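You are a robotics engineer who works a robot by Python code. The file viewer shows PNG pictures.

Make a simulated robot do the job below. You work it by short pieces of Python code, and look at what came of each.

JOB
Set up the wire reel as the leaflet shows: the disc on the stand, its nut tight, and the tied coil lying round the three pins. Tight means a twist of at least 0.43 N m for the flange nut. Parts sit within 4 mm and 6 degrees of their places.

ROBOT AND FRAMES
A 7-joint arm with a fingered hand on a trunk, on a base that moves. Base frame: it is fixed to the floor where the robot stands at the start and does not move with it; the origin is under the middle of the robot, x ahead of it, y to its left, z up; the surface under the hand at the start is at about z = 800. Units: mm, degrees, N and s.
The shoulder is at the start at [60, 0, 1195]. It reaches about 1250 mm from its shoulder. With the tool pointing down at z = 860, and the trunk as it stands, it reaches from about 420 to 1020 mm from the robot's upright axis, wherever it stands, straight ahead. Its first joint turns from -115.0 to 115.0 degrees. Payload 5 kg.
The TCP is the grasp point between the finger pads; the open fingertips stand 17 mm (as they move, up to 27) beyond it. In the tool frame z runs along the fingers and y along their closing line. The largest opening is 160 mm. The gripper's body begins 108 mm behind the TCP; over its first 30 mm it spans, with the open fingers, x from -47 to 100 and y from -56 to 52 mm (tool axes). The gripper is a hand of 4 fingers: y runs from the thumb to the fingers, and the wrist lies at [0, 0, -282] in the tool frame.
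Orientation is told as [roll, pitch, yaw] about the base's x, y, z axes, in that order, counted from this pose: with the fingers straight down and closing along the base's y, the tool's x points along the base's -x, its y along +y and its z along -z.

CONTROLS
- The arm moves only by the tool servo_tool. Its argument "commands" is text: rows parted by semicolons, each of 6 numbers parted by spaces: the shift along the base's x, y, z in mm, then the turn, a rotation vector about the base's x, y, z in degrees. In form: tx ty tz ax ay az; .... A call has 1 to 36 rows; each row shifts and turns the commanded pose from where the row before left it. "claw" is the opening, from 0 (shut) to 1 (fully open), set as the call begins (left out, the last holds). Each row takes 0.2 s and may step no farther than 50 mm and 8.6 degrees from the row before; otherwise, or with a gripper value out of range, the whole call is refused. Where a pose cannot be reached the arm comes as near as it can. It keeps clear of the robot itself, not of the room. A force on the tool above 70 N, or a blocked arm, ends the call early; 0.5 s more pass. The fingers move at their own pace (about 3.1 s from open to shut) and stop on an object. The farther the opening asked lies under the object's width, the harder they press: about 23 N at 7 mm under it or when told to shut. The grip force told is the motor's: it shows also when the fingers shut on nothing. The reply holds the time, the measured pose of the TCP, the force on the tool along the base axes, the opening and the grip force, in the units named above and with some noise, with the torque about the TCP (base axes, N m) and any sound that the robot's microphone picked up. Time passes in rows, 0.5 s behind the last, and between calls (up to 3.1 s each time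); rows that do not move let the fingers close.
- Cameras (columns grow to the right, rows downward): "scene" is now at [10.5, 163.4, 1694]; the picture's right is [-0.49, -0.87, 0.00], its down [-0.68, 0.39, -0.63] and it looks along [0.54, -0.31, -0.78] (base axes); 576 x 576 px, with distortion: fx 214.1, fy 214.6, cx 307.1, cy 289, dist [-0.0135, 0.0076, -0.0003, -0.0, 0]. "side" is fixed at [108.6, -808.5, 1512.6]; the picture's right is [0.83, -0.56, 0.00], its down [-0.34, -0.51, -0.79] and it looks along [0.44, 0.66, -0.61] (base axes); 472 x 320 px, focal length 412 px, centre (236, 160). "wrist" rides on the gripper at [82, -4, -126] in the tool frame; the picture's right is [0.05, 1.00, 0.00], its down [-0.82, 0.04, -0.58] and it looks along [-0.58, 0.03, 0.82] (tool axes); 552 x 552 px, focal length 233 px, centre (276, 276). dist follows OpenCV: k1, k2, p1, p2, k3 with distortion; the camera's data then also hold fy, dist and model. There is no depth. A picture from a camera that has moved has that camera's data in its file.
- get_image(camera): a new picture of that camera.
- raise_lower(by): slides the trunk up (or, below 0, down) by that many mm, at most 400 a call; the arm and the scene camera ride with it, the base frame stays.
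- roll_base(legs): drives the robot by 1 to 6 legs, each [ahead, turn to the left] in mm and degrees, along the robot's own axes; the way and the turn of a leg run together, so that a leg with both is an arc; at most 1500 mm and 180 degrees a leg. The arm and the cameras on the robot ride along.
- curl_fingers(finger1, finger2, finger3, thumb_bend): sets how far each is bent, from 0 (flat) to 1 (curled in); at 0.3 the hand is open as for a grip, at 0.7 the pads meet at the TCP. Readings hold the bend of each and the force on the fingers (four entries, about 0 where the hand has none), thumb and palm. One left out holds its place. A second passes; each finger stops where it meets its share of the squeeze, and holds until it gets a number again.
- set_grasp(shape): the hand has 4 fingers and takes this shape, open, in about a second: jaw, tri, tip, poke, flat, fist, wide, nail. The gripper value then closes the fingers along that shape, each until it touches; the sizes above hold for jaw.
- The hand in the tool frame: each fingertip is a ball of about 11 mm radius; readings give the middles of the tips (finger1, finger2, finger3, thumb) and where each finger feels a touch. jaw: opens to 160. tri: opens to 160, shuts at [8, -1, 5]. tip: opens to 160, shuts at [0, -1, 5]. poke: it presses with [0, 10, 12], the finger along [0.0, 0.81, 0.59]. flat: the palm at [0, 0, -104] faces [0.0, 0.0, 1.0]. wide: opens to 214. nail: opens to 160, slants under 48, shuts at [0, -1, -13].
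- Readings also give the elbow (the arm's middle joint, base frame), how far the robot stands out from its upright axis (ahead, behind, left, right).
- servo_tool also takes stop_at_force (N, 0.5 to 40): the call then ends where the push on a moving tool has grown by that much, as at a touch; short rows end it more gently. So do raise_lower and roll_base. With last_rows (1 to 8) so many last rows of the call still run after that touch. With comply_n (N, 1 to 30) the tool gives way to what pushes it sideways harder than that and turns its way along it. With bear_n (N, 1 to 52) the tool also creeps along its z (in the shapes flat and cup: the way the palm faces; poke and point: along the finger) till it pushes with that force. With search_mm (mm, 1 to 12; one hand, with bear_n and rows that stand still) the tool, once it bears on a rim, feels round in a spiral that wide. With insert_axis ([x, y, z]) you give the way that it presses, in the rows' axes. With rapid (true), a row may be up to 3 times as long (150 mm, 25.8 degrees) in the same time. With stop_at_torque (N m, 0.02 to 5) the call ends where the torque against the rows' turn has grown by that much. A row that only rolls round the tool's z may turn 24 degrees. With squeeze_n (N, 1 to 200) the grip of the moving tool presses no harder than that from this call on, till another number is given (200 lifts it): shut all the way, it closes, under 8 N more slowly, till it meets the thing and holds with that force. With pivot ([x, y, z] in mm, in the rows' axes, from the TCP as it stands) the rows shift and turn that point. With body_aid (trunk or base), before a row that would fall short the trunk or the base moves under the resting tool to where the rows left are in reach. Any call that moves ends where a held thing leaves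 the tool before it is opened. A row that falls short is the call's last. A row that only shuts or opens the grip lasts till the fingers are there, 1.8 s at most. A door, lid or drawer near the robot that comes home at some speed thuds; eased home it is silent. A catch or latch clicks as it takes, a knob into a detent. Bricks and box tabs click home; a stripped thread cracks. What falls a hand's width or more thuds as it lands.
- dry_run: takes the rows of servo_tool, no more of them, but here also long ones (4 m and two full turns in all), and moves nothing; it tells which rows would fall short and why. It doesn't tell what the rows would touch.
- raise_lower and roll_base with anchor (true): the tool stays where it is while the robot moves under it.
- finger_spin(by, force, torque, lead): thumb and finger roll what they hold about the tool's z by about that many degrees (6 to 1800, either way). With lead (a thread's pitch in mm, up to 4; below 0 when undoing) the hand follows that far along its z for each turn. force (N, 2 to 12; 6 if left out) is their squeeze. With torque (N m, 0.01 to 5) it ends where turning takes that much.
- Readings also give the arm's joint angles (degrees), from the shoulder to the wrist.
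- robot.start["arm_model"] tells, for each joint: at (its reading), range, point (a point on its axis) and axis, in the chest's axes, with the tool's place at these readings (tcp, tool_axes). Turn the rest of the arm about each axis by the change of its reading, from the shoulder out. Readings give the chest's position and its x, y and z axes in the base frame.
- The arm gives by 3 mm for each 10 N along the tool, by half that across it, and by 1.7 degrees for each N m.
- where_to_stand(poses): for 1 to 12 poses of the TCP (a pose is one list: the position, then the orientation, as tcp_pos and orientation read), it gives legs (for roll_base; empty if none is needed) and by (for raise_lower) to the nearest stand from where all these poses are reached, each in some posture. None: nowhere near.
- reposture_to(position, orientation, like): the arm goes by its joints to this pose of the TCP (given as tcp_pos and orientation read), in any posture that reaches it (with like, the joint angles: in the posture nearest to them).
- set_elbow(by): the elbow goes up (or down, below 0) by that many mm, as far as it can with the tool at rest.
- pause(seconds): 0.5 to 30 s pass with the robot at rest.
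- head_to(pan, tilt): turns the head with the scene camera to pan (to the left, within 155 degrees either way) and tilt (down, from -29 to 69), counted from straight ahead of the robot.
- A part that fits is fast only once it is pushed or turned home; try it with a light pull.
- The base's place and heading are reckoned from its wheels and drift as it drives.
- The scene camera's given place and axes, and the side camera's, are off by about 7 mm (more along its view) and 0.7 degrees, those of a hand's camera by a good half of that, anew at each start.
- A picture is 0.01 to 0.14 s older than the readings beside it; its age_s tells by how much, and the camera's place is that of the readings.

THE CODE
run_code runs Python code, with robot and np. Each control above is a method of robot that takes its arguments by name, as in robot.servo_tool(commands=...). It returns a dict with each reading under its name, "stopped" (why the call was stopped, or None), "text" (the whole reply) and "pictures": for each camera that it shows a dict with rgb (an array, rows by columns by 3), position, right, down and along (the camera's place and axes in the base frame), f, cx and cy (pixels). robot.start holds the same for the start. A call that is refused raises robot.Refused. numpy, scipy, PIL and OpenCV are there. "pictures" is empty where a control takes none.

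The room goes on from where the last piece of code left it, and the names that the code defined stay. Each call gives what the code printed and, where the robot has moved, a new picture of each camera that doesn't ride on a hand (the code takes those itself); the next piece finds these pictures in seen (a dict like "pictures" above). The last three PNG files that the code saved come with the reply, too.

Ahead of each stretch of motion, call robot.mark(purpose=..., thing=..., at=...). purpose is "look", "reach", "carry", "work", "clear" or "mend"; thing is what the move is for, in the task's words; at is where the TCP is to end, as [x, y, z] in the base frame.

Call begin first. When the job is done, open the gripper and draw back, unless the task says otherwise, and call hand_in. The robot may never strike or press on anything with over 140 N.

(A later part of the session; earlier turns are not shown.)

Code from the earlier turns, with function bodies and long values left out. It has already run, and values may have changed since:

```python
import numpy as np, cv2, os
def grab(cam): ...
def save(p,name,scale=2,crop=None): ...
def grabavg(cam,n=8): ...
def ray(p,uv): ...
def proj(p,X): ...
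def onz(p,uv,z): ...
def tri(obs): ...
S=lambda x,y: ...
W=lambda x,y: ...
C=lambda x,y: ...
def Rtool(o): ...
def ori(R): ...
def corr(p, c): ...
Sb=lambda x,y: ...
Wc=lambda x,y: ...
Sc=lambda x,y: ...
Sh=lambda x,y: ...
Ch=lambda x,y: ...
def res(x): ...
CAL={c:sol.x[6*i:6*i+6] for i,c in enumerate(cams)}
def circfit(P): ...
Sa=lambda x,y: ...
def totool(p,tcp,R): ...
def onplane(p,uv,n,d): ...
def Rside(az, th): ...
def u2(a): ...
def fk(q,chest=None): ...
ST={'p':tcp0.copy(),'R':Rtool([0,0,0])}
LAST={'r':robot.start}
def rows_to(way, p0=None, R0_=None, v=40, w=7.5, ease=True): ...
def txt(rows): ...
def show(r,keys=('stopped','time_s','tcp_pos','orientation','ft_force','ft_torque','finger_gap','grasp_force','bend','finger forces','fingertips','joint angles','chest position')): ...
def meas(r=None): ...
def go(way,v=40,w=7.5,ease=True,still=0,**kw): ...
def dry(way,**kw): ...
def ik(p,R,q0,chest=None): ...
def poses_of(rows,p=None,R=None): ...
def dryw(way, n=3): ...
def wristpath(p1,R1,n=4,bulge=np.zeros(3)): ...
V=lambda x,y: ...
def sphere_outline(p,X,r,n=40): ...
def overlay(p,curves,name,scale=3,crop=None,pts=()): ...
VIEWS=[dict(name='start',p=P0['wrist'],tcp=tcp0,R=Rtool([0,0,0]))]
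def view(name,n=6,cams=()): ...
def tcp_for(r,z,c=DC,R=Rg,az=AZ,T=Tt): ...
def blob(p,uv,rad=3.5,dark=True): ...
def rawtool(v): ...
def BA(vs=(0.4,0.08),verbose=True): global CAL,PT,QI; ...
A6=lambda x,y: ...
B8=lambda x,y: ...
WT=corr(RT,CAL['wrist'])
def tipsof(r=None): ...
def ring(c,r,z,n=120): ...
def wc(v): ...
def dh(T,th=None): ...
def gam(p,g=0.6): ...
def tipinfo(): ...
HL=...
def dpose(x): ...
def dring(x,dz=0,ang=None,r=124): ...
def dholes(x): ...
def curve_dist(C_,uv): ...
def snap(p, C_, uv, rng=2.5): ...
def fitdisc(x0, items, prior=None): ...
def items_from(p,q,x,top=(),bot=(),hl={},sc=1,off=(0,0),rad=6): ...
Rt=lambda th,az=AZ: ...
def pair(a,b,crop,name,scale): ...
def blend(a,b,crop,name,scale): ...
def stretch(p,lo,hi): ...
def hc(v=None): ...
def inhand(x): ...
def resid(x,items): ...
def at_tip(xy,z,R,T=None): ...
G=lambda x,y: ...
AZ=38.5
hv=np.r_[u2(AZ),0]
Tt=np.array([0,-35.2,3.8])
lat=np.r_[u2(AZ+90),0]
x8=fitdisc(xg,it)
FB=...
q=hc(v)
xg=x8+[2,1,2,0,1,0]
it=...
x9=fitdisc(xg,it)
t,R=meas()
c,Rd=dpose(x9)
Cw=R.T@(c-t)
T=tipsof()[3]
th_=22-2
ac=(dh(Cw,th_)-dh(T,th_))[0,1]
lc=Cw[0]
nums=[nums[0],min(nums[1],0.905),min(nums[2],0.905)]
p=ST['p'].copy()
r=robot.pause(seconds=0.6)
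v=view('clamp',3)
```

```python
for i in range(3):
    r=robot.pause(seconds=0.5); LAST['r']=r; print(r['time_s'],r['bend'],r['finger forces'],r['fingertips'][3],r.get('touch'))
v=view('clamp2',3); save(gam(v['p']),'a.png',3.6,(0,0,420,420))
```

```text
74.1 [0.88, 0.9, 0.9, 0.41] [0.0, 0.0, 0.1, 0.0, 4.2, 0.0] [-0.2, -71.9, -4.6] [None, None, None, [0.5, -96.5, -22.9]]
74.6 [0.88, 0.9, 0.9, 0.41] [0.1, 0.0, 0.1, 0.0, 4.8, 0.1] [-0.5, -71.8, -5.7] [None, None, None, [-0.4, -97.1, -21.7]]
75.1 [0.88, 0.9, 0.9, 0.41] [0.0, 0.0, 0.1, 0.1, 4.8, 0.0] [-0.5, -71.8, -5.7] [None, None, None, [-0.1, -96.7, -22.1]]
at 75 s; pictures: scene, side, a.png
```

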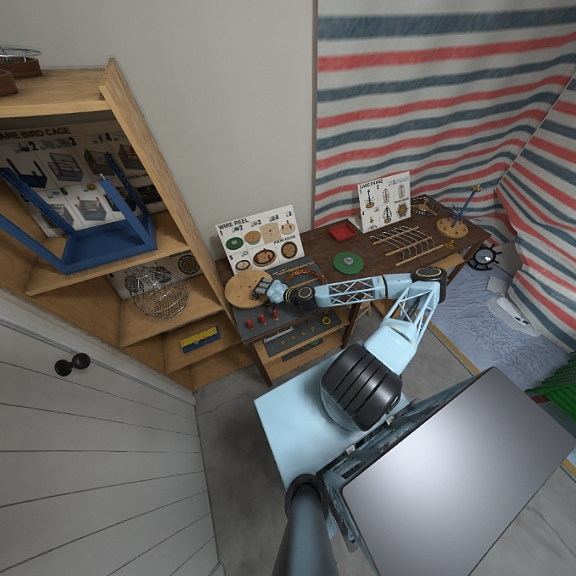

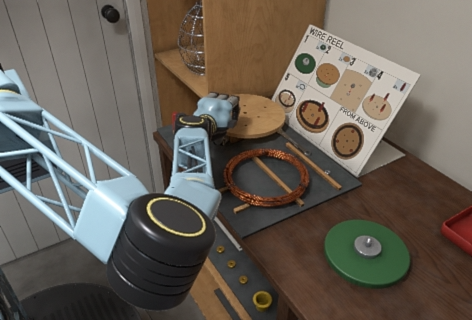

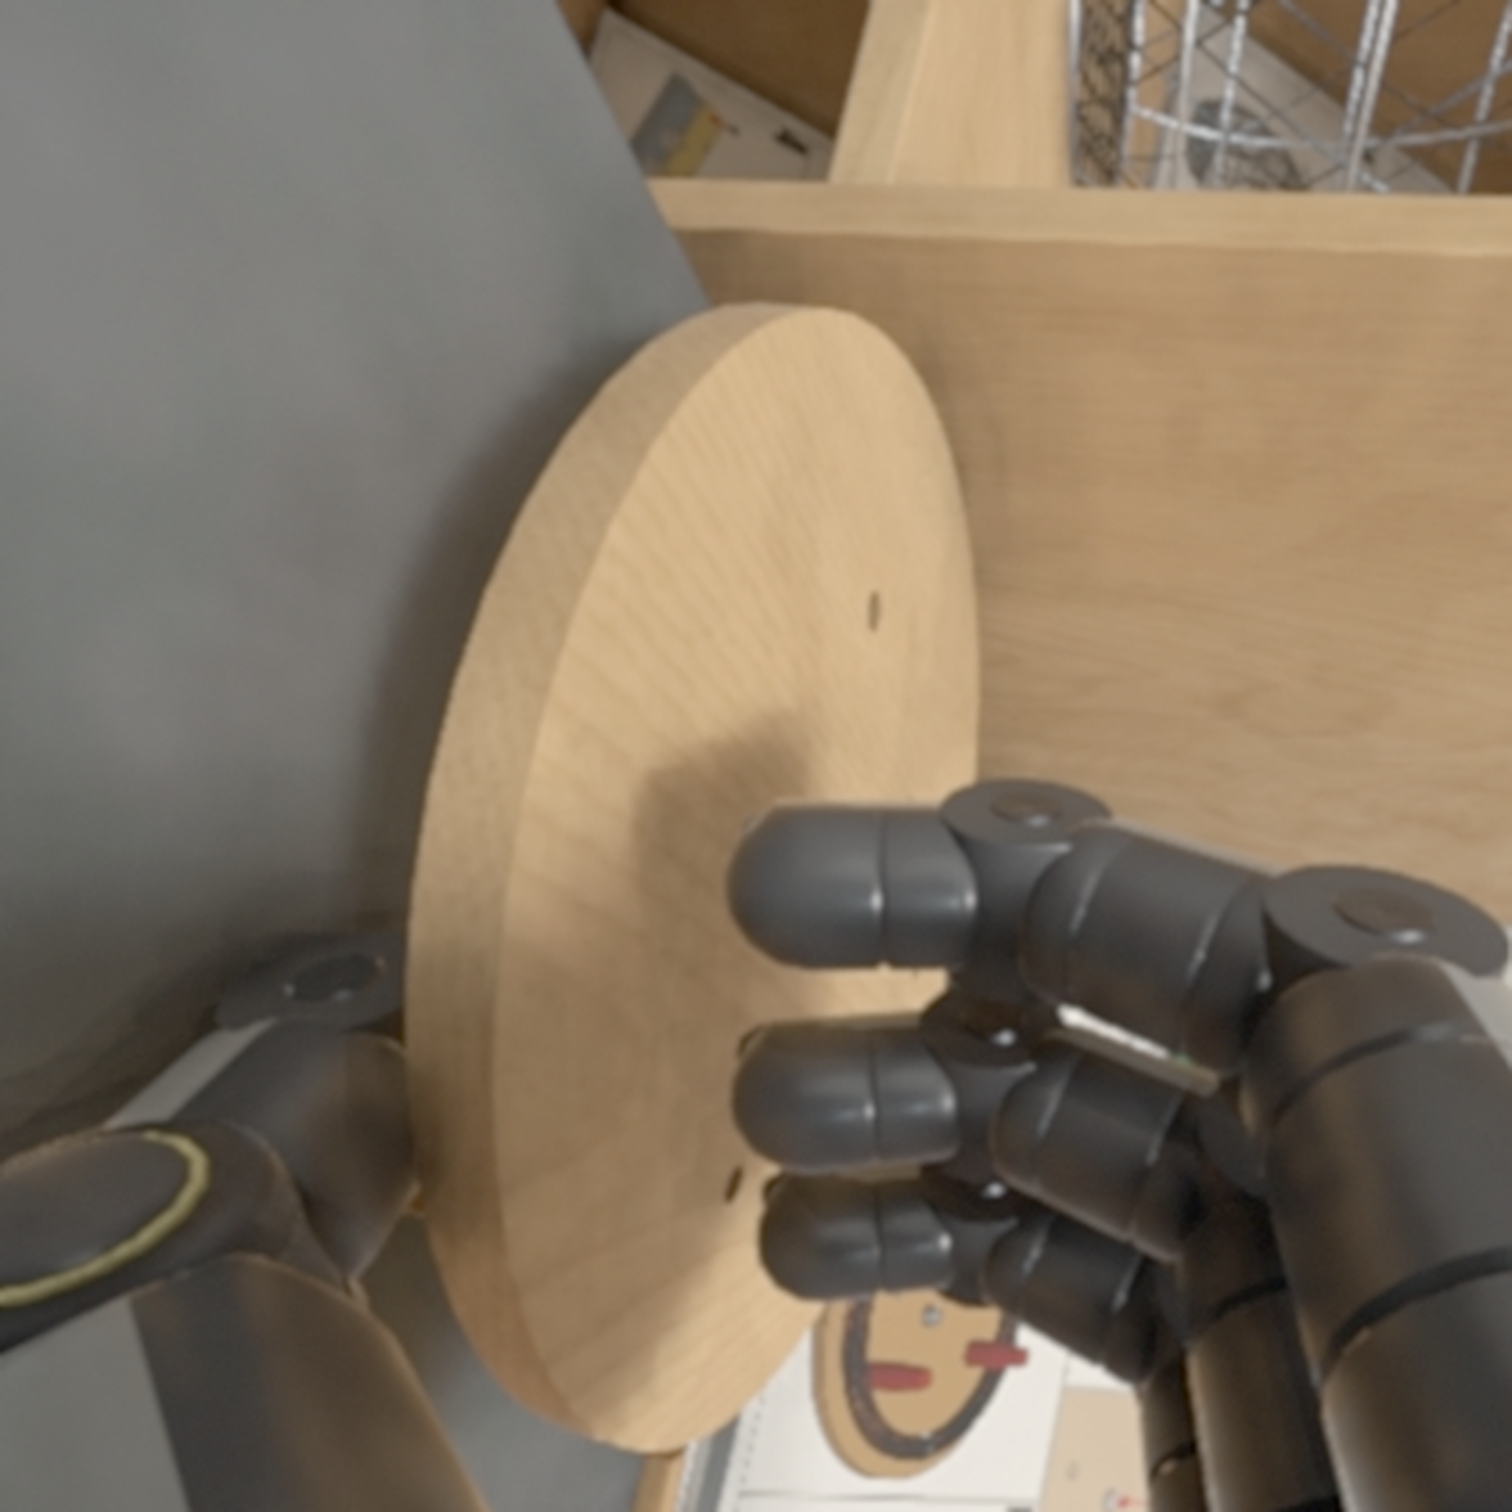

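```python
v=VIEWS[-1]; q=hc(v); xg=np.r_[745,93,852,0,2,-4.]
it=items_from(v['p'],q,xg,top=[(815,307),(900,365),(955,490),(978,680),(690,400),(590,580),(520,820),(497,1100),(525,1350),(650,1450)],bot=[(620,385),(510,560),(435,790),(407,1030),(440,1260)],hl=dict(o2=(874,610),o1=(733,1185)),sc=3.6,rad=6)
x10=fitdisc(xg,it); print(resid(x10,it)); inhand(x10); DC=x10[:2].copy(); tipinfo()
```

```text
disc [744.01  92.67 851.23   0.02   1.79  -1.82] rms 0.6 sd [0.21 0.15 0.27 0.11 0.16 0.77]
[('top', 0.3), ('top', 0.0), ('top', -0.0), ('top', 0.1), ('top', 0.2), ('top', -0.1), ('top', -0.4), ('top', 0.2), ('top', 0.5), ('top', 0.1), ('bot', -0.2), ('bot', -0.1), ('bot', 0.3), ('bot', -0.0), ('bot', -0.2), ('o2', [0.5, -0.4]), ('o1', [-0.3, 0.5])]
tips in disc frame: r [110.2  101.84  95.64  88.99] z [ 31.51  31.55  32.5  -23.54]
droop 1.39 roll -1.13 centre in tool [-32.2  -30.34  70.12]
tips world [[635.1, 84.8, 886.2], [649.0, 58.7, 885.7], [667.8, 36.3, 886.1], [658.6, 65.3, 830.3]] r [109.17 100.87  94.8   89.65]
at 75 s; pictures: none, as the robot has not moved
```

```python
import inspect
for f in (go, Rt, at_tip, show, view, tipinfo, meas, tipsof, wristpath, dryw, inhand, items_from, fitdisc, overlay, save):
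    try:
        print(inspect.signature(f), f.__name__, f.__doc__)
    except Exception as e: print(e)
print(ST, AZ, hv, lat)
print(LAST['r']['text'])
view('c1',3,['wrist','scene','side'])
for c in ['wrist','scene','side']:
    save(VIEWS['c1'][c],'c1_'+c+'.png',2)
```

```text
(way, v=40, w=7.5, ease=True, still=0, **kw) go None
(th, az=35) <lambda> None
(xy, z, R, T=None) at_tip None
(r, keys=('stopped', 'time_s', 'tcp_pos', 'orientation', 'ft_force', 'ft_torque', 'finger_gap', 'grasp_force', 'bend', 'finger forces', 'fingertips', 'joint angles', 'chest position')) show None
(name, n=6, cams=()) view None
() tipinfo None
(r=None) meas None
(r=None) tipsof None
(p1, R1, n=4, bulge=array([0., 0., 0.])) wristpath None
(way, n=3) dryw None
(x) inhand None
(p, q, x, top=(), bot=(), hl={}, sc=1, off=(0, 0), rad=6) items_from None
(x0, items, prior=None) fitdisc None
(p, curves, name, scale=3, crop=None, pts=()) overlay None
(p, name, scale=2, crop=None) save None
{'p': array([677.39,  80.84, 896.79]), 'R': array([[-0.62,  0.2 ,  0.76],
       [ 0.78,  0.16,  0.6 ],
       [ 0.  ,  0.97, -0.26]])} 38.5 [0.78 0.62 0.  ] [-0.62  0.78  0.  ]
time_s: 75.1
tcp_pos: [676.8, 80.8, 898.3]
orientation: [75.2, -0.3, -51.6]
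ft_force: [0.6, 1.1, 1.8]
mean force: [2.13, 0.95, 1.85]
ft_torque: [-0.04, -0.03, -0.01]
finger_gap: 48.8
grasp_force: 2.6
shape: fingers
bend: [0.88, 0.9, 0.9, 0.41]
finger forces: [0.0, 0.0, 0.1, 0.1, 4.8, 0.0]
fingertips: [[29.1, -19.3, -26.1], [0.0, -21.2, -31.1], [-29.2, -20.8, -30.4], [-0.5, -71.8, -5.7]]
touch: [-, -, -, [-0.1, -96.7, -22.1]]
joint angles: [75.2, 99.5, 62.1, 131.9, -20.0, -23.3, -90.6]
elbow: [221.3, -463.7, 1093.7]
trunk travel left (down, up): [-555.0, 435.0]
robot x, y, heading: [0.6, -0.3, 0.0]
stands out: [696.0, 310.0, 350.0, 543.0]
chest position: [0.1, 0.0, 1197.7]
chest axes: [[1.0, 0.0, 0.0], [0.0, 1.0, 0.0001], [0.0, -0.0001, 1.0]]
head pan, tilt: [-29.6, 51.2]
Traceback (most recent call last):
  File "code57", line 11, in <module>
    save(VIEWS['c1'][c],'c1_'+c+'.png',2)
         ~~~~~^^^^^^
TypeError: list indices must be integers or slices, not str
at 75 s; pictures: none, as the robot has not moved
```

```python
v=VIEWS[-1]
for c in ['wrist','scene','side']:
    save(v[c],'c1_'+c+'.png',2)
print(HL,CAL,WT,Tt)
```

```text
{'ctr': array([0., 0., 0.]), 'o3': array([74.96, -2.49,  0.  ]), 'o2': array([-35.33,  66.16,   0.  ]), 'o1': array([-39.63, -63.67,   0.  ]), 'i3': array([24.2 , 38.88,  0.  ]), 'i1': array([-45.77,   1.52,   0.  ]), 'i2': array([ 21.57, -40.4 ,   0.  ])} {'side': array([-1.38,  0.07, -2.6 ,  0.07, -0.01, -0.05]), 'wrist': array([ 5.83, -2.84,  7.15,  0.16,  0.1 , -0.13]), 'scene': array([-1.47,  2.97, -4.94, -0.5 , -0.36, -0.39])} {'position': array([  79.99,   -0.49, -118.32]), 'right': array([0.05, 1.  , 0.  ]), 'down': array([-0.82,  0.04, -0.58]), 'along': array([-0.57,  0.03,  0.82]), 'f': 232.6, 'cx': 276.0, 'cy': 276.0, 'age_s': 0.037, 'rgb': array([[[138, 136, 130],
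        [138, 135, 129],
        [138, 136, 130],
        ...,
        [153, 151, 145],
        [153, 151, 146],
        [153, 151, 146]],

       [[138, 135, 130],
        [138, 135, 129],
        [138, 135, 129],
        ...,
        [153, 151, 145],
        [153, 151, 146],
        [153, 151, 146]],

       [[139, 136, 130],
        [138, 135, 129],
        [138, 135, 129],
        ...,
        [153, 151, 146],
        [153, 151, 146],
        [154, 152, 146]],

       ...,

       [[ 33,  33,  32],
        [ 33,  33,  32],
        [ 33,  34,  32],
        ...,
        [ 46,  57,  59],
        [ 47,  58,  59],
        [ 46,  58,  59]],

       [[ 32,  33,  32],
        [ 32,  33,  32],
        [ 32,  33,  32],
        ...,
        [ 50,  61,  63],
        [ 50,  62,  64],
        [ 50,  63,  65]],

       [[ 32,  33,  32],
        [ 32,  33,  32],
        [ 32,  32,  32],
        ...,
        [ 52,  64,  66],
        [ 52,  64,  66],
        [ 53,  66,  68]]], shape=(552, 552, 3), dtype=uint8)} [  0.  -35.2   3.8]
at 75 s; pictures: c1_wrist.png, c1_scene.png, c1_side.png
```

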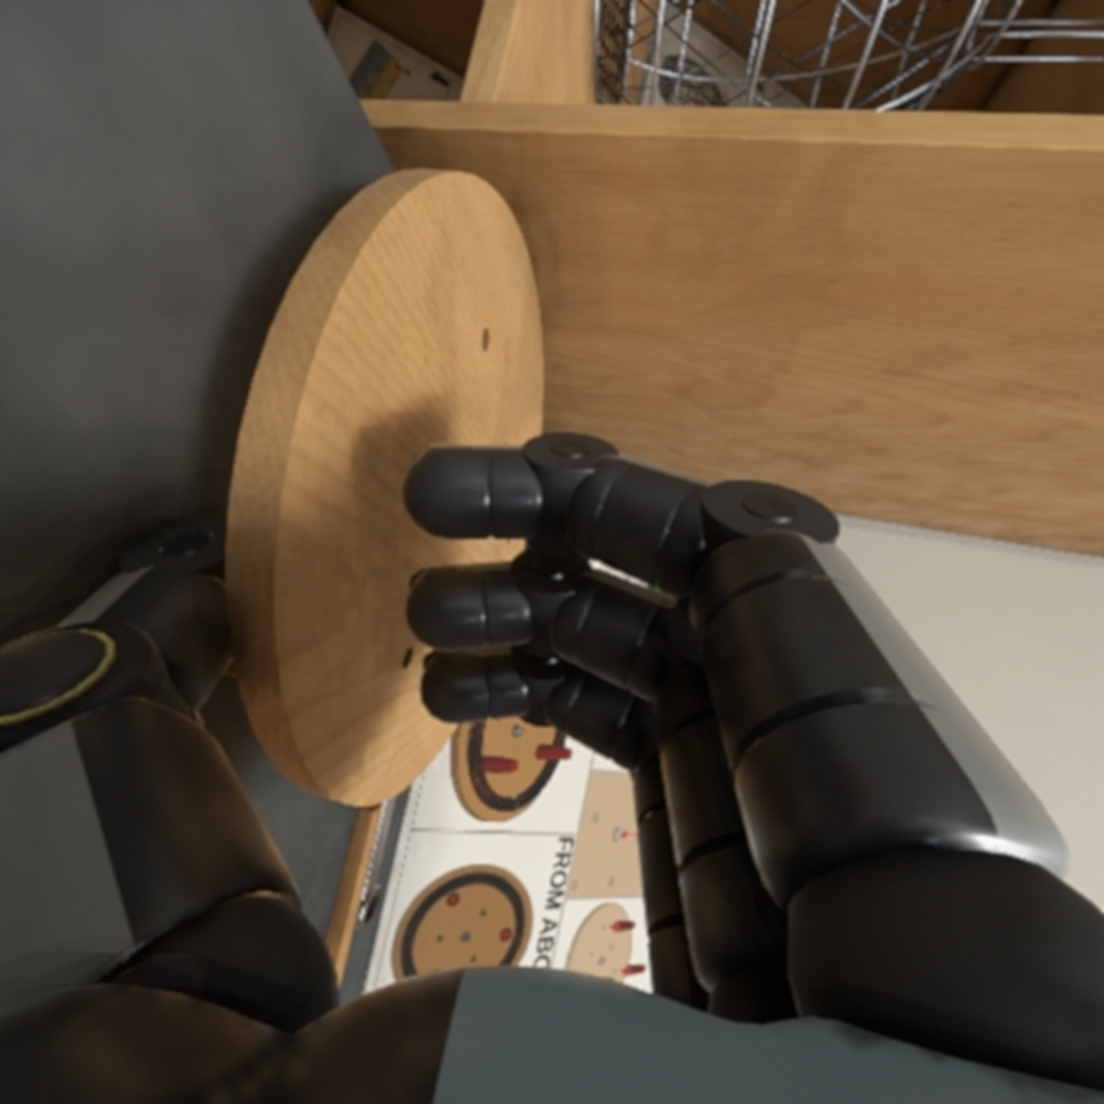

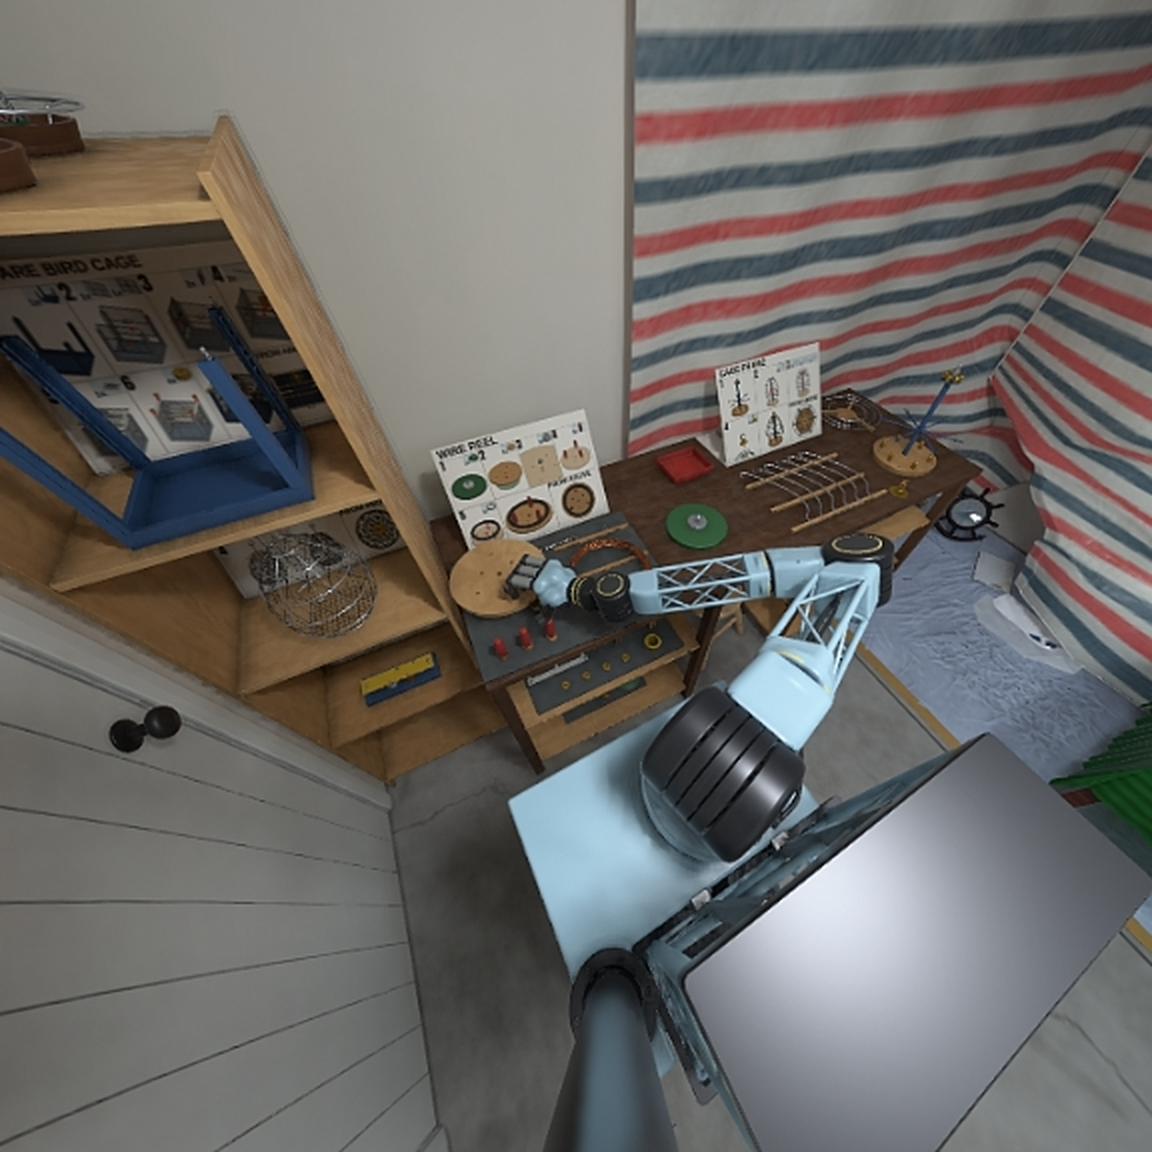

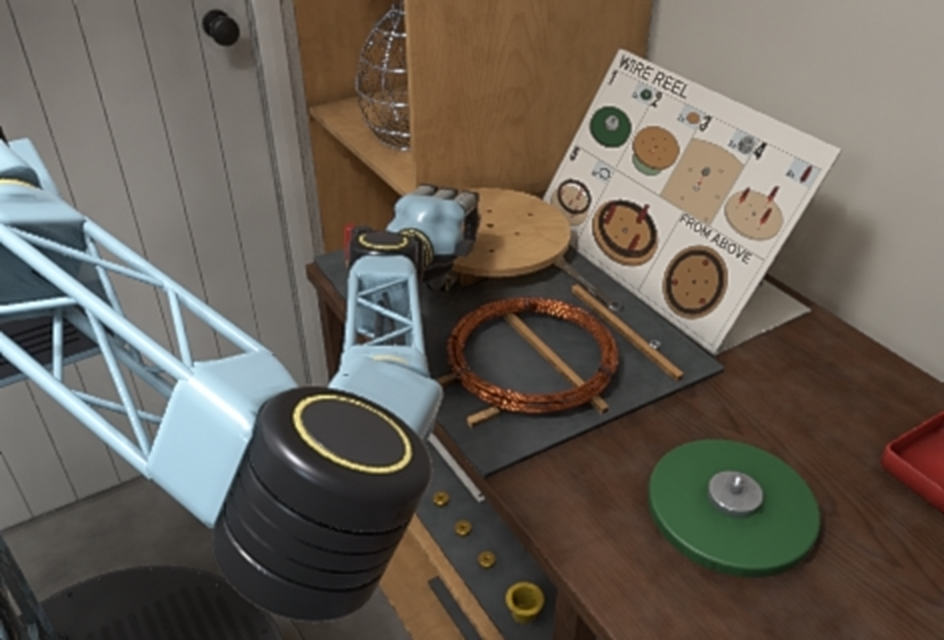

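```python
T2=np.array([0,-48,4.])
R205=Rt(20.5)
p1=at_tip([658.5,65.6],830,R205,T2); print(p1, ST['p'])
robot.mark(purpose='mend',thing='disc',at=[float(a) for a in p1])
p0=ST['p'].copy()
rowsA=np.array([[0,0,1.0,0,0,0],[0,0,1.0,0,0,0],[0,0,0,0,0,0]])
rowsB,pe,Re_=rows_to([(p1,R205)],p0=p0+[0,0,2],v=3.5,w=1.0)
rows=np.r_[rowsA,rowsB]; print(len(rows))
r=robot.servo_tool(commands=txt(rows),claw=0.457,stop_at_force=6); LAST['r']=r
if r['stopped']: ST['p'],ST['R']=meas(r)
else: ST['p'],ST['R']=pe,Re_
show(r); DC=x10[:2]; tipinfo()
v=view('c2',3); save(v['p'],'c2.png',2)
```

```text
[669.2   73.09 876.36] [677.39  80.84 896.79]
12
stopped: None | time_s: 77.9 | tcp_pos: [667.8, 70.0, 877.2] | orientation: [69.6, -0.1, -55.3] | ft_force: [0.6, -0.3, -1.0] | ft_torque: [0.02, -0.05, 0.02] | finger_gap: 73.8 | grasp_force: 0.0 | bend: [0.52, 0.52, 0.52, 0.52] | finger forces: [0.1, 0.0, 0.1, 0.1, 0.9, 0.0] | fingertips: [[30.4, 46.6, 6.4], [0.4, 47.3, 7.5], [-29.3, 46.9, 6.7], [-0.2, -50.3, 5.1]] | joint angles: [72.7, 95.0, 59.5, 133.9, -15.3, -30.2, -89.8] | chest position: [0.2, 0.2, 1197.8]
  extra {'touch': [None, None, None, [-0.2, -44.5, -24.8]], "joints allow a turn about the tool's z of": [60.0, -240.0]}
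tips world [[668.7, 107.7, 918.6], [686.9, 83.8, 918.9], [703.0, 58.9, 918.9], [657.5, 62.5, 828.3]] r [76.76 57.83 53.12 91.64]
at 78 s; pictures: scene, side, c2.png
```

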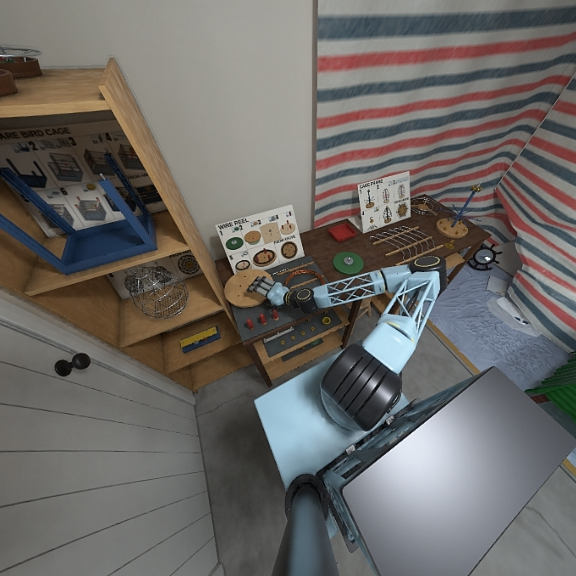

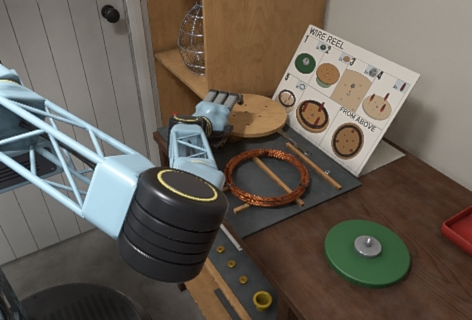

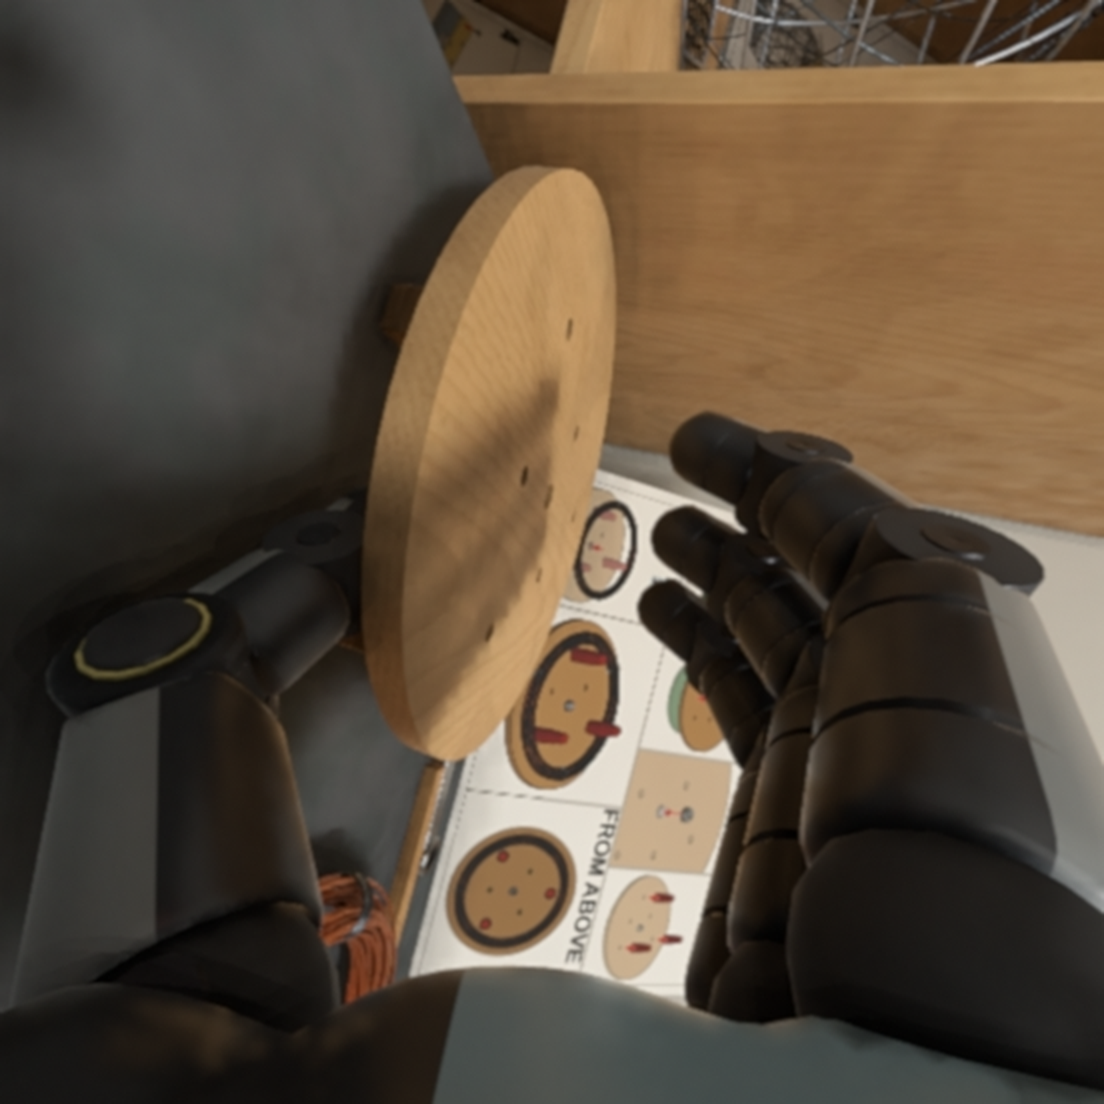

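```python
v=VIEWS[-1]; q=hc(v)
it=items_from(v['p'],q,x10,top=[(420,500),(403,600),(404,680),(460,335),(500,250),(560,177),(600,200),(614,290),(596,470),(555,610),(500,715)],
 bot=[(366,560),(365,640),(385,420),(430,290),(480,200),(385,715)],hl={'o2':(569,328),'i1':(524,476),'ctr':(548,495),'o1':(490,632),'i3':(577,432),'i2':(539,576)},sc=2,rad=4)
x11=fitdisc(x10,it); inhand(x11)
overlay(v['p'],[proj(q,dring(x11)),proj(q,dring(x11,-12))],'o.png',3,(100,50,400,420),[proj(q,h) for h in dholes(x11).values()])
sc5=grabavg('scene',6); save(sc5,'s.png',6,(210,250,340,350))
```

```text
disc [750.07  91.71 851.38   0.29   2.55  -0.37] rms 1.43 sd [0.43 0.19 0.21 0.11 0.12 0.36]
tips in disc frame: r [85.8  66.58 59.63 96.06] z [ 63.45  64.7   65.5  -27.05]
droop 1.93 roll -1.69 centre in tool [-28.94   3.64  83.99]
at 78 s; pictures: o.png, s.png
```

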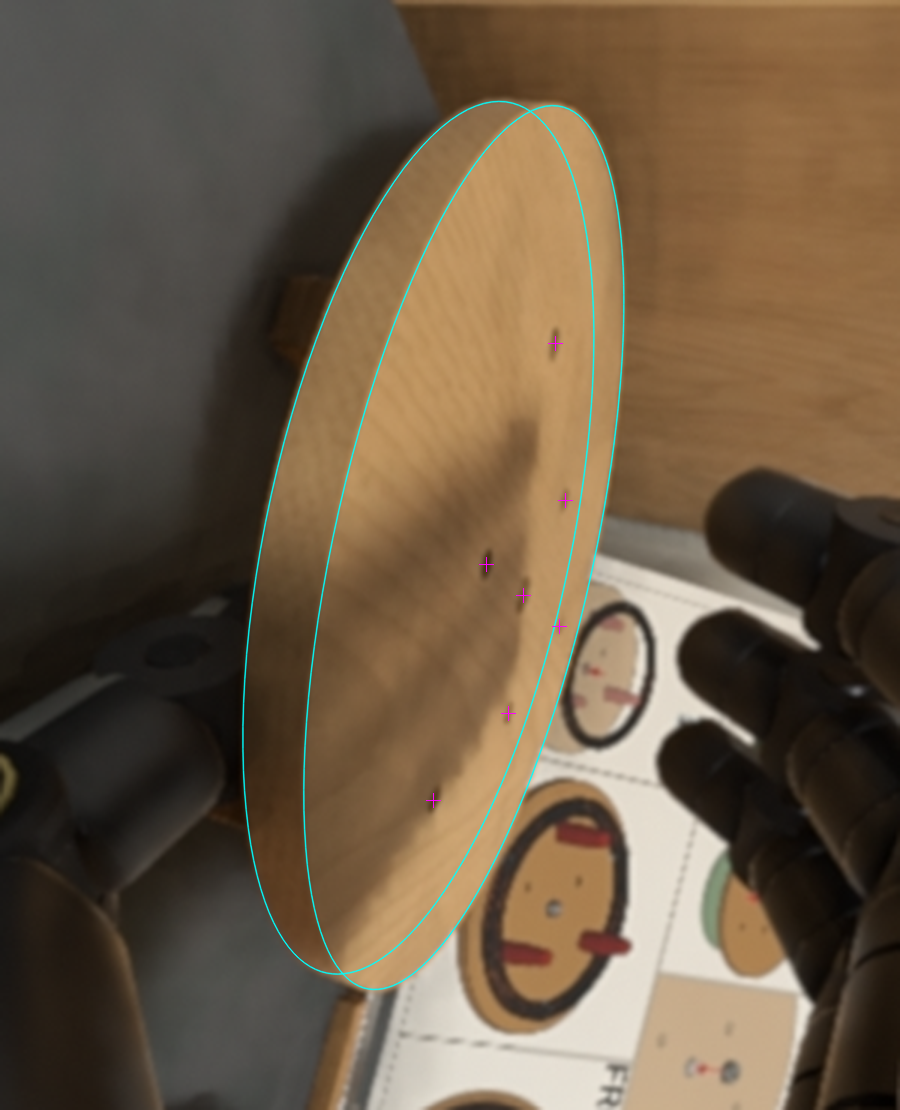

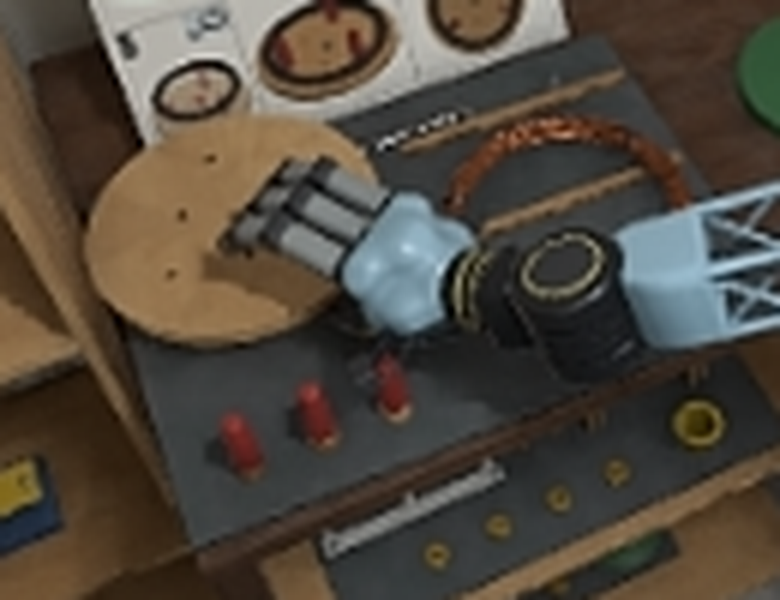

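```python
AZ=35.; hv=np.r_[u2(35)[:2],0] if len(u2(35))==2 else np.array(u2(35)); lat=np.cross([0,0,1],hv); print(hv,lat)
robot.mark(purpose='reach',thing='disc',at=[float(a) for a in ST['p']+hv*18+[0,0,-6]])
r=go([(ST['p']+[0,0,-8],None)],v=1.3,ease=False,stop_at_force=2.2)
DC=x11[:2]; tipinfo(); print(ST['p'])
v=view('c3',3); save(v['p'],'c3.png',3,(0,50,400,420))
```

```text
[0.82 0.57 0.  ] [-0.57  0.82  0.  ]
stopped: stopped in row 7: the force on the tool changed by as much as was asked; the commanded pose now lies on the row's line, as far along as the tool got | time_s: 79.9 | tcp_pos: [669.3, 71.2, 870.0] | orientation: [69.3, -0.2, -55.3] | ft_force: [-0.6, -0.4, -0.4] | ft_torque: [0.0, 0.01, -0.02] | finger_gap: 73.1 | grasp_force: 0.1 | bend: [0.52, 0.52, 0.52, 0.52] | finger forces: [0.1, 0.0, 0.1, 0.0, 1.5, 0.0] | fingertips: [[30.4, 46.6, 6.4], [0.4, 47.3, 7.5], [-29.3, 46.9, 6.7], [0.0, -50.3, 3.5]] | joint angles: [72.5, 95.4, 59.1, 133.4, -15.7, -30.3, -89.8] | chest position: [0.1, -0.1, 1197.7]
  extra {'touch': [None, None, None, [-0.1, -42.9, -24.8]], "joints allow a turn about the tool's z of": [60.0, -240.0], 'stopped in row 7': "the force on the tool changed by as much as was asked; the commanded pose now lies on the row's line, as far along as the tool got"}
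tips world [[670.4, 109.1, 911.2], [688.5, 85.2, 911.6], [704.7, 60.2, 911.6], [657.5, 62.8, 821.7]] r [81.57 61.91 55.23 97.  ]
[669.3  71.2 870. ]
at 80 s; pictures: scene, side, c3.png
```

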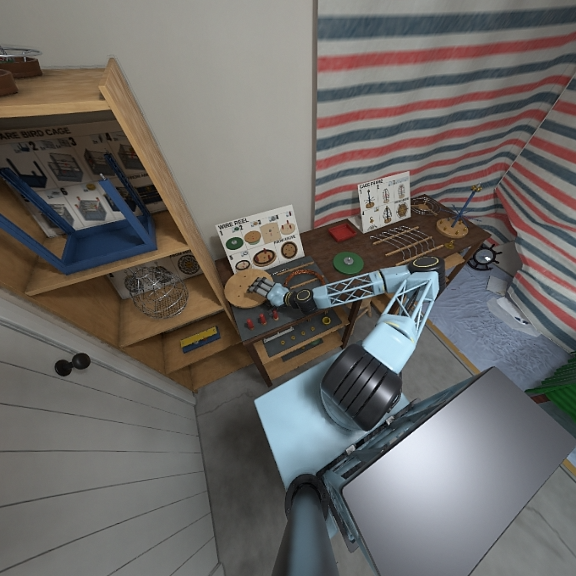

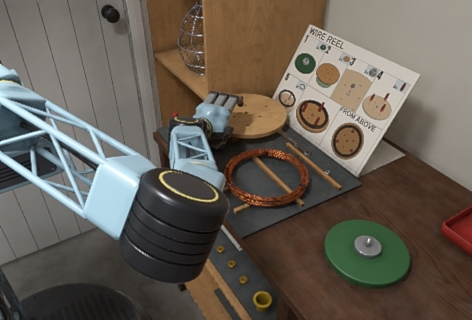

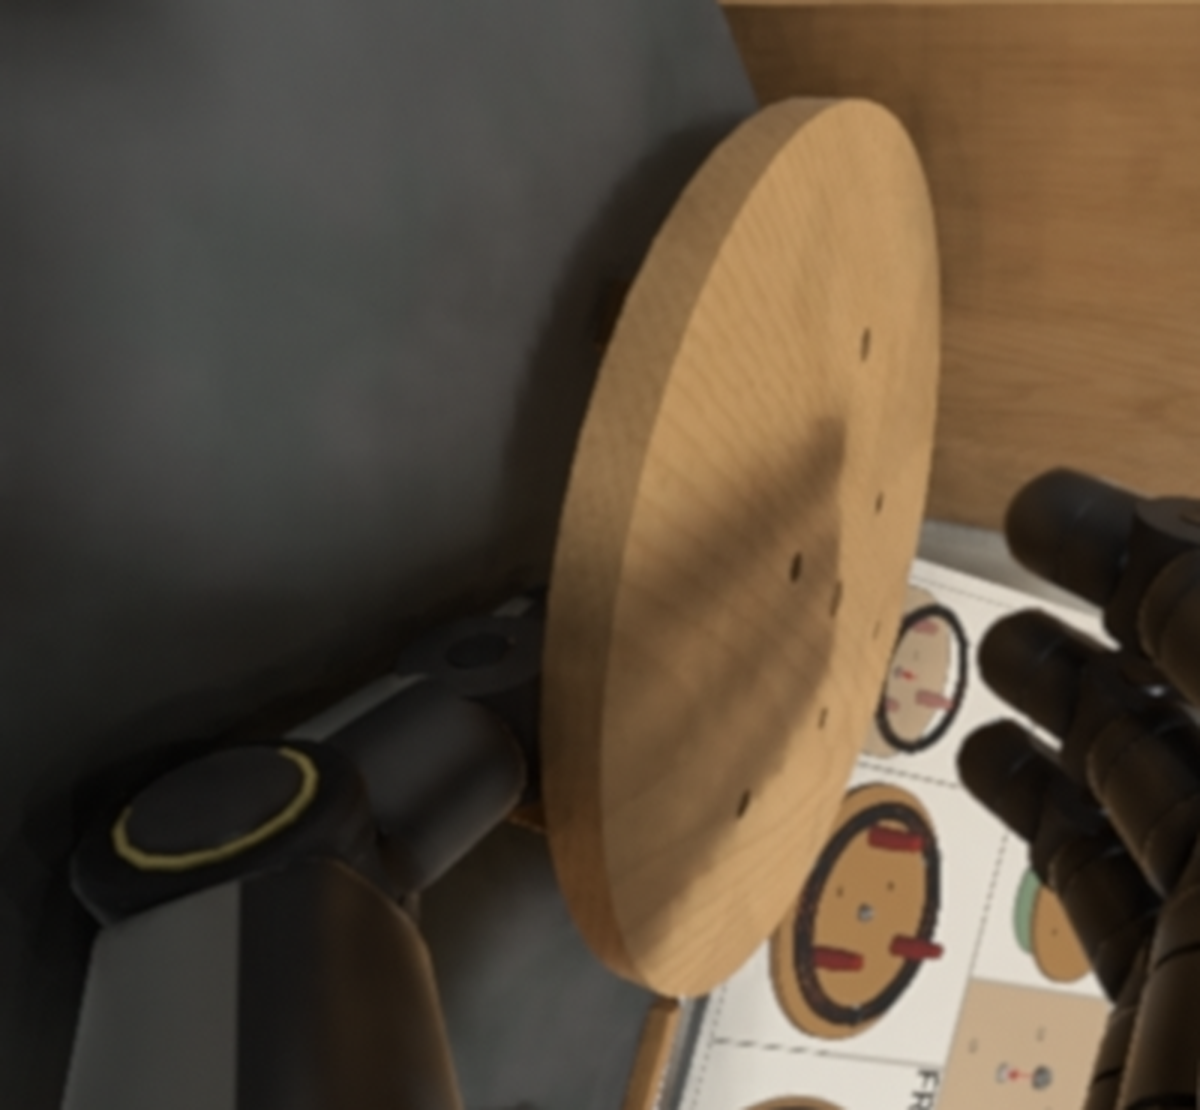

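```python
def refit(v,x,rad=4,holes=('o2','i1','ctr','o1','i3','i2'),angs=None):
    q=hc(v); p=v['p']; H=dholes(x)
    it=[(q,k,blob(p,proj(q,H[k]),rad),0.4) for k in holes]
    return it
v=VIEWS[-1]; q=hc(v)
o=np.array([0,50])
it=items_from(v['p'],q,x11+[0,0,-2,0,-2.5,0],top=[(630,510),(604,700),(612,880),(690,290),(760,165),(850,99),(920,180),(940,330),(915,540),(855,760),(760,945)],
 bot=[(547,620),(546,780),(575,440),(650,250),(740,130),(585,925)],hl={'o2':(866,343),'i1':(796,567),'ctr':(836,598),'o1':(744,802),'i3':(879,502),'i2':(823,717)},sc=3,off=o,rad=4)
x12=fitdisc(x11,it); inhand(x12)
r=go([(ST['p']+hv*18,None)],v=2.5,ease=False,stop_at_force=3)
tipinfo()
v=view('c4',3); save(v['p'],'c4.png',3,(0,50,400,420))
```

```text
disc [750.14  92.81 848.88  -0.11   0.39  -0.4 ] rms 0.77 sd [0.32 0.17 0.17 0.09 0.11 0.47]
tips in disc frame: r [81.8  62.55 56.34 97.21] z [ 61.83  62.28  62.35 -27.86]
droop 0.38 roll -0.13 centre in tool [-28.18   8.    81.18]
stopped: None | time_s: 81.8 | tcp_pos: [682.1, 83.2, 869.8] | orientation: [69.4, -0.2, -55.3] | ft_force: [-0.8, -1.2, -1.2] | ft_torque: [0.04, -0.03, 0.01] | finger_gap: 73.1 | grasp_force: 0.1 | bend: [0.52, 0.52, 0.52, 0.52] | finger forces: [0.0, 0.1, 0.0, 0.0, 1.1, 0.0] | fingertips: [[30.4, 46.6, 6.4], [0.4, 47.3, 7.5], [-29.3, 46.9, 6.7], [0.0, -50.3, 3.5]] | joint angles: [70.1, 95.4, 59.8, 132.0, -15.0, -31.0, -89.2] | chest position: [0.2, 0.1, 1197.7]
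  extra {'touch': [None, None, None, [0.2, -44.6, -29.6]], "joints allow a turn about the tool's z of": [50.0, -240.0]}
tips world [[683.1, 121.1, 911.1], [701.2, 97.1, 911.4], [717.4, 72.2, 911.4], [670.3, 74.9, 821.5]] r [73.1  49.12 38.03 81.49]
at 82 s; pictures: scene, side, c4.png
```

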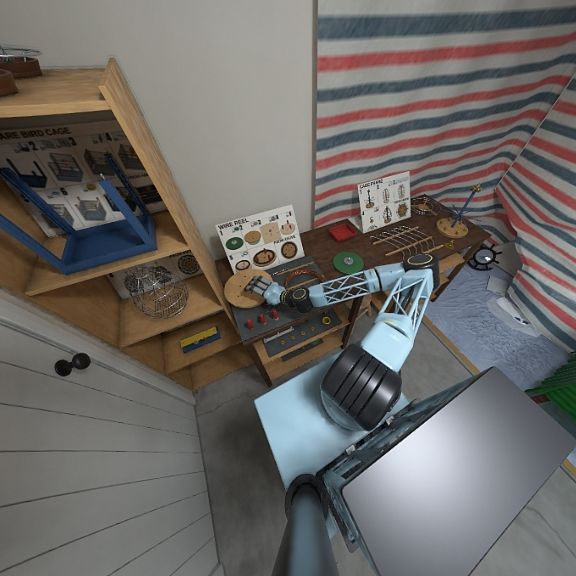

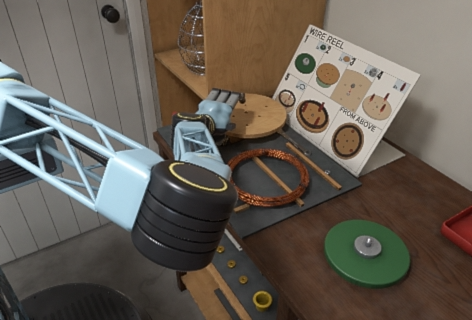

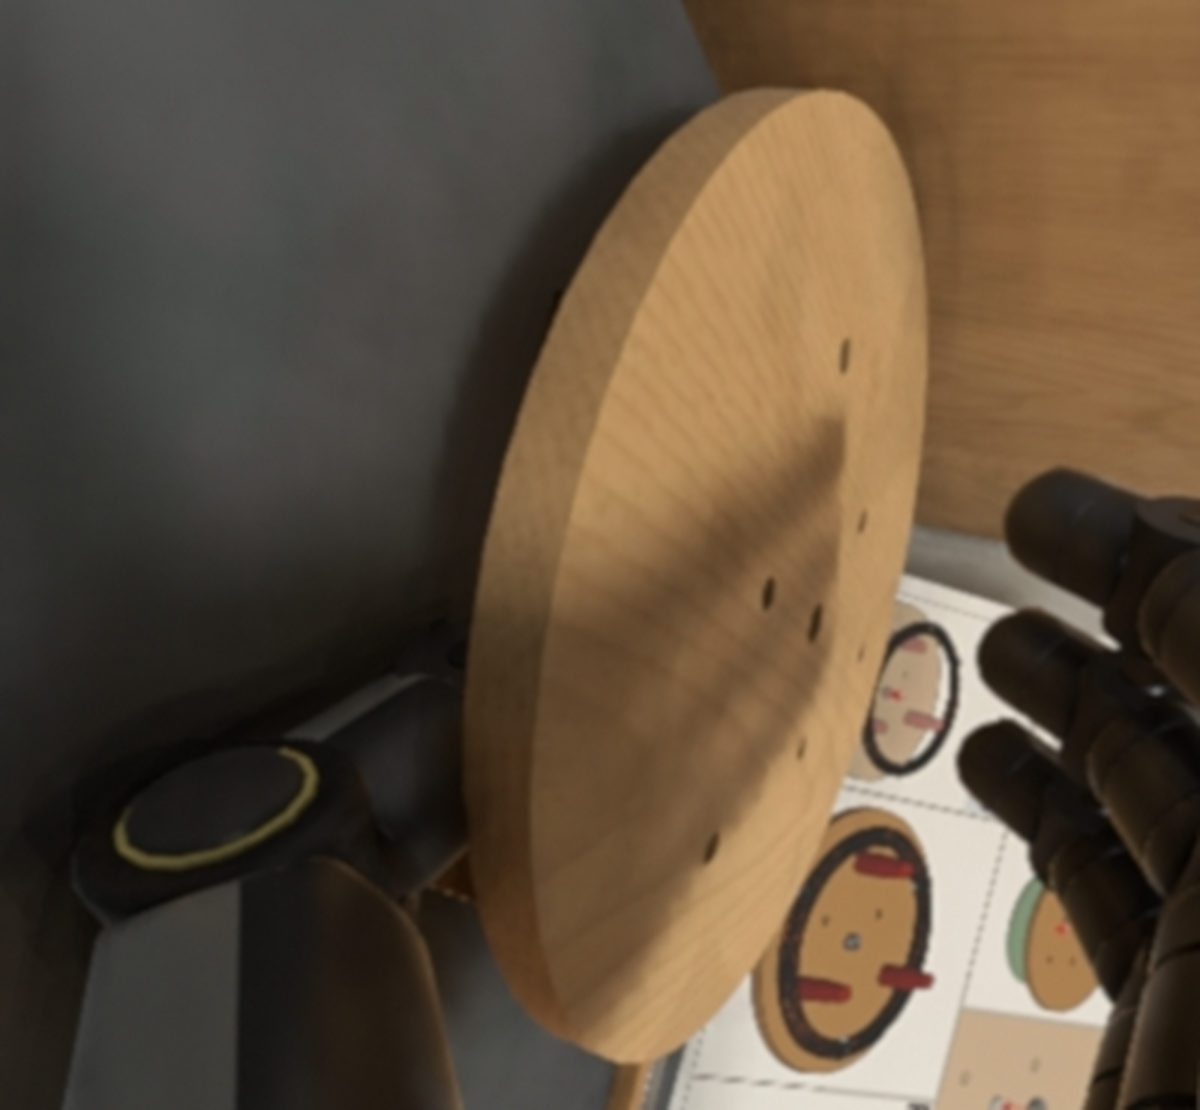

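```python
v=VIEWS[-1]; q=hc(v)
it=items_from(v['p'],q,x12,top=[(572,510),(535,720),(540,920),(640,280),(720,150),(815,90),(905,160),(928,340),(905,560),(838,800),(730,995)],
 bot=[(470,640),(466,800),(510,420),(590,240),(700,115),(505,965)],hl={'o2':(845,355),'i1':(768,594),'ctr':(816,621),'o1':(711,849),'i3':(862,521),'i2':(801,748)},sc=3,off=o,rad=4)
x13=fitdisc(x12,it); inhand(x13)
r=go([(ST['p']+hv*7,None)],v=2.5,ease=False,stop_at_force=3)
r=robot.curl_fingers(finger1=0.905,finger2=0.905,finger3=0.905); LAST['r']=r; show(r)
r=robot.servo_tool(commands=txt(np.zeros((9,6)))); LAST['r']=r; show(r)
tipinfo()
v=view('c5',3); save(v['p'],'c5.png',3,(0,50,400,420))
```

```text
disc [748.71  94.66 848.48  -0.1    0.66  -1.4 ] rms 0.77 sd [0.22 0.14 0.15 0.09 0.1  0.41]
tips in disc frame: r [71.33 48.24 39.16 80.52] z [ 61.87  62.41  62.57 -27.92]
droop 0.6 roll -0.29 centre in tool [-28.43   1.51  64.9 ]
stopped: None | time_s: 82.8 | tcp_pos: [689.6, 86.7, 871.2] | orientation: [69.3, -0.2, -55.3] | ft_force: [-0.5, -0.2, -0.8] | ft_torque: [-0.04, 0.03, 0.02] | finger_gap: 72.8 | grasp_force: 0.0 | bend: [0.52, 0.52, 0.52, 0.51] | finger forces: [0.0, 0.0, 0.0, 0.1, 1.8, 0.1] | fingertips: [[30.4, 46.6, 6.4], [0.4, 47.3, 7.5], [-29.3, 46.9, 6.7], [0.3, -49.5, 3.9]] | joint angles: [69.2, 95.4, 60.1, 131.5, -14.8, -31.3, -89.0] | chest position: [0.2, 0.0, 1197.7]
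  extra {'touch': [None, None, None, [-0.2, -44.5, -25.7]], "joints allow a turn about the tool's z of": [50.0, -240.0]}
stopped: None | time_s: 84.1 | tcp_pos: [689.7, 86.7, 871.1] | orientation: [69.4, -0.2, -55.3] | ft_force: [-0.2, -0.2, -0.8] | ft_torque: [0.03, -0.02, 0.01] | finger_gap: 48.7 | grasp_force: 0.2 | bend: [0.72, 0.72, 0.72, 0.52] | finger forces: [0.1, 0.0, 0.1, 0.0, 1.3, 0.1] | fingertips: [[30.6, 10.2, -2.2], [-0.1, 9.8, -2.5], [-29.7, 10.0, -2.0], [-0.3, -47.1, 3.0]] | joint angles: [69.2, 95.5, 60.1, 131.5, -14.9, -31.3, -89.0] | chest position: [0.1, 0.0, 1197.7]
  extra {'mean force': [-0.13, -0.13, -0.96], 'touch': [None, None, None, [0.1, -40.8, -24.7]]}
stopped: None | time_s: 86.3 | tcp_pos: [687.7, 85.3, 872.3] | orientation: [68.7, -0.2, -55.4] | ft_force: [-0.2, -0.2, 10.2] | ft_torque: [-0.21, 0.47, -0.02] | finger_gap: 36.8 | grasp_force: 12.6 | bend: [0.89, 0.89, 0.88, 0.39] | finger forces: [2.8, 2.7, 0.1, 0.0, 20.9, 0.1] | fingertips: [[29.9, -17.8, -30.6], [0.5, -18.2, -30.6], [-30.2, -16.9, -28.9], [-0.3, -43.5, 3.2]] | joint angles: [68.8, 94.3, 60.2, 131.7, -13.6, -31.4, -88.8] | chest position: [-0.4, -0.1, 1197.7]
  extra {'mean force': [0.99, 0.59, 4.09], 'touch': [[28.4, -29.4, -24.9], [-1.5, -29.7, -24.8], None, [-0.8, -72.9, -9.5]], "joints allow a turn about the tool's z of": [50.0, -240.0]}
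tips world [[641.9, 90.0, 866.7], [658.5, 65.8, 866.5], [677.6, 41.7, 867.2], [677.4, 77.7, 830.6]] r [108.14  95.16  88.04  74.01]
at 86 s; pictures: scene, side, c5.png
```

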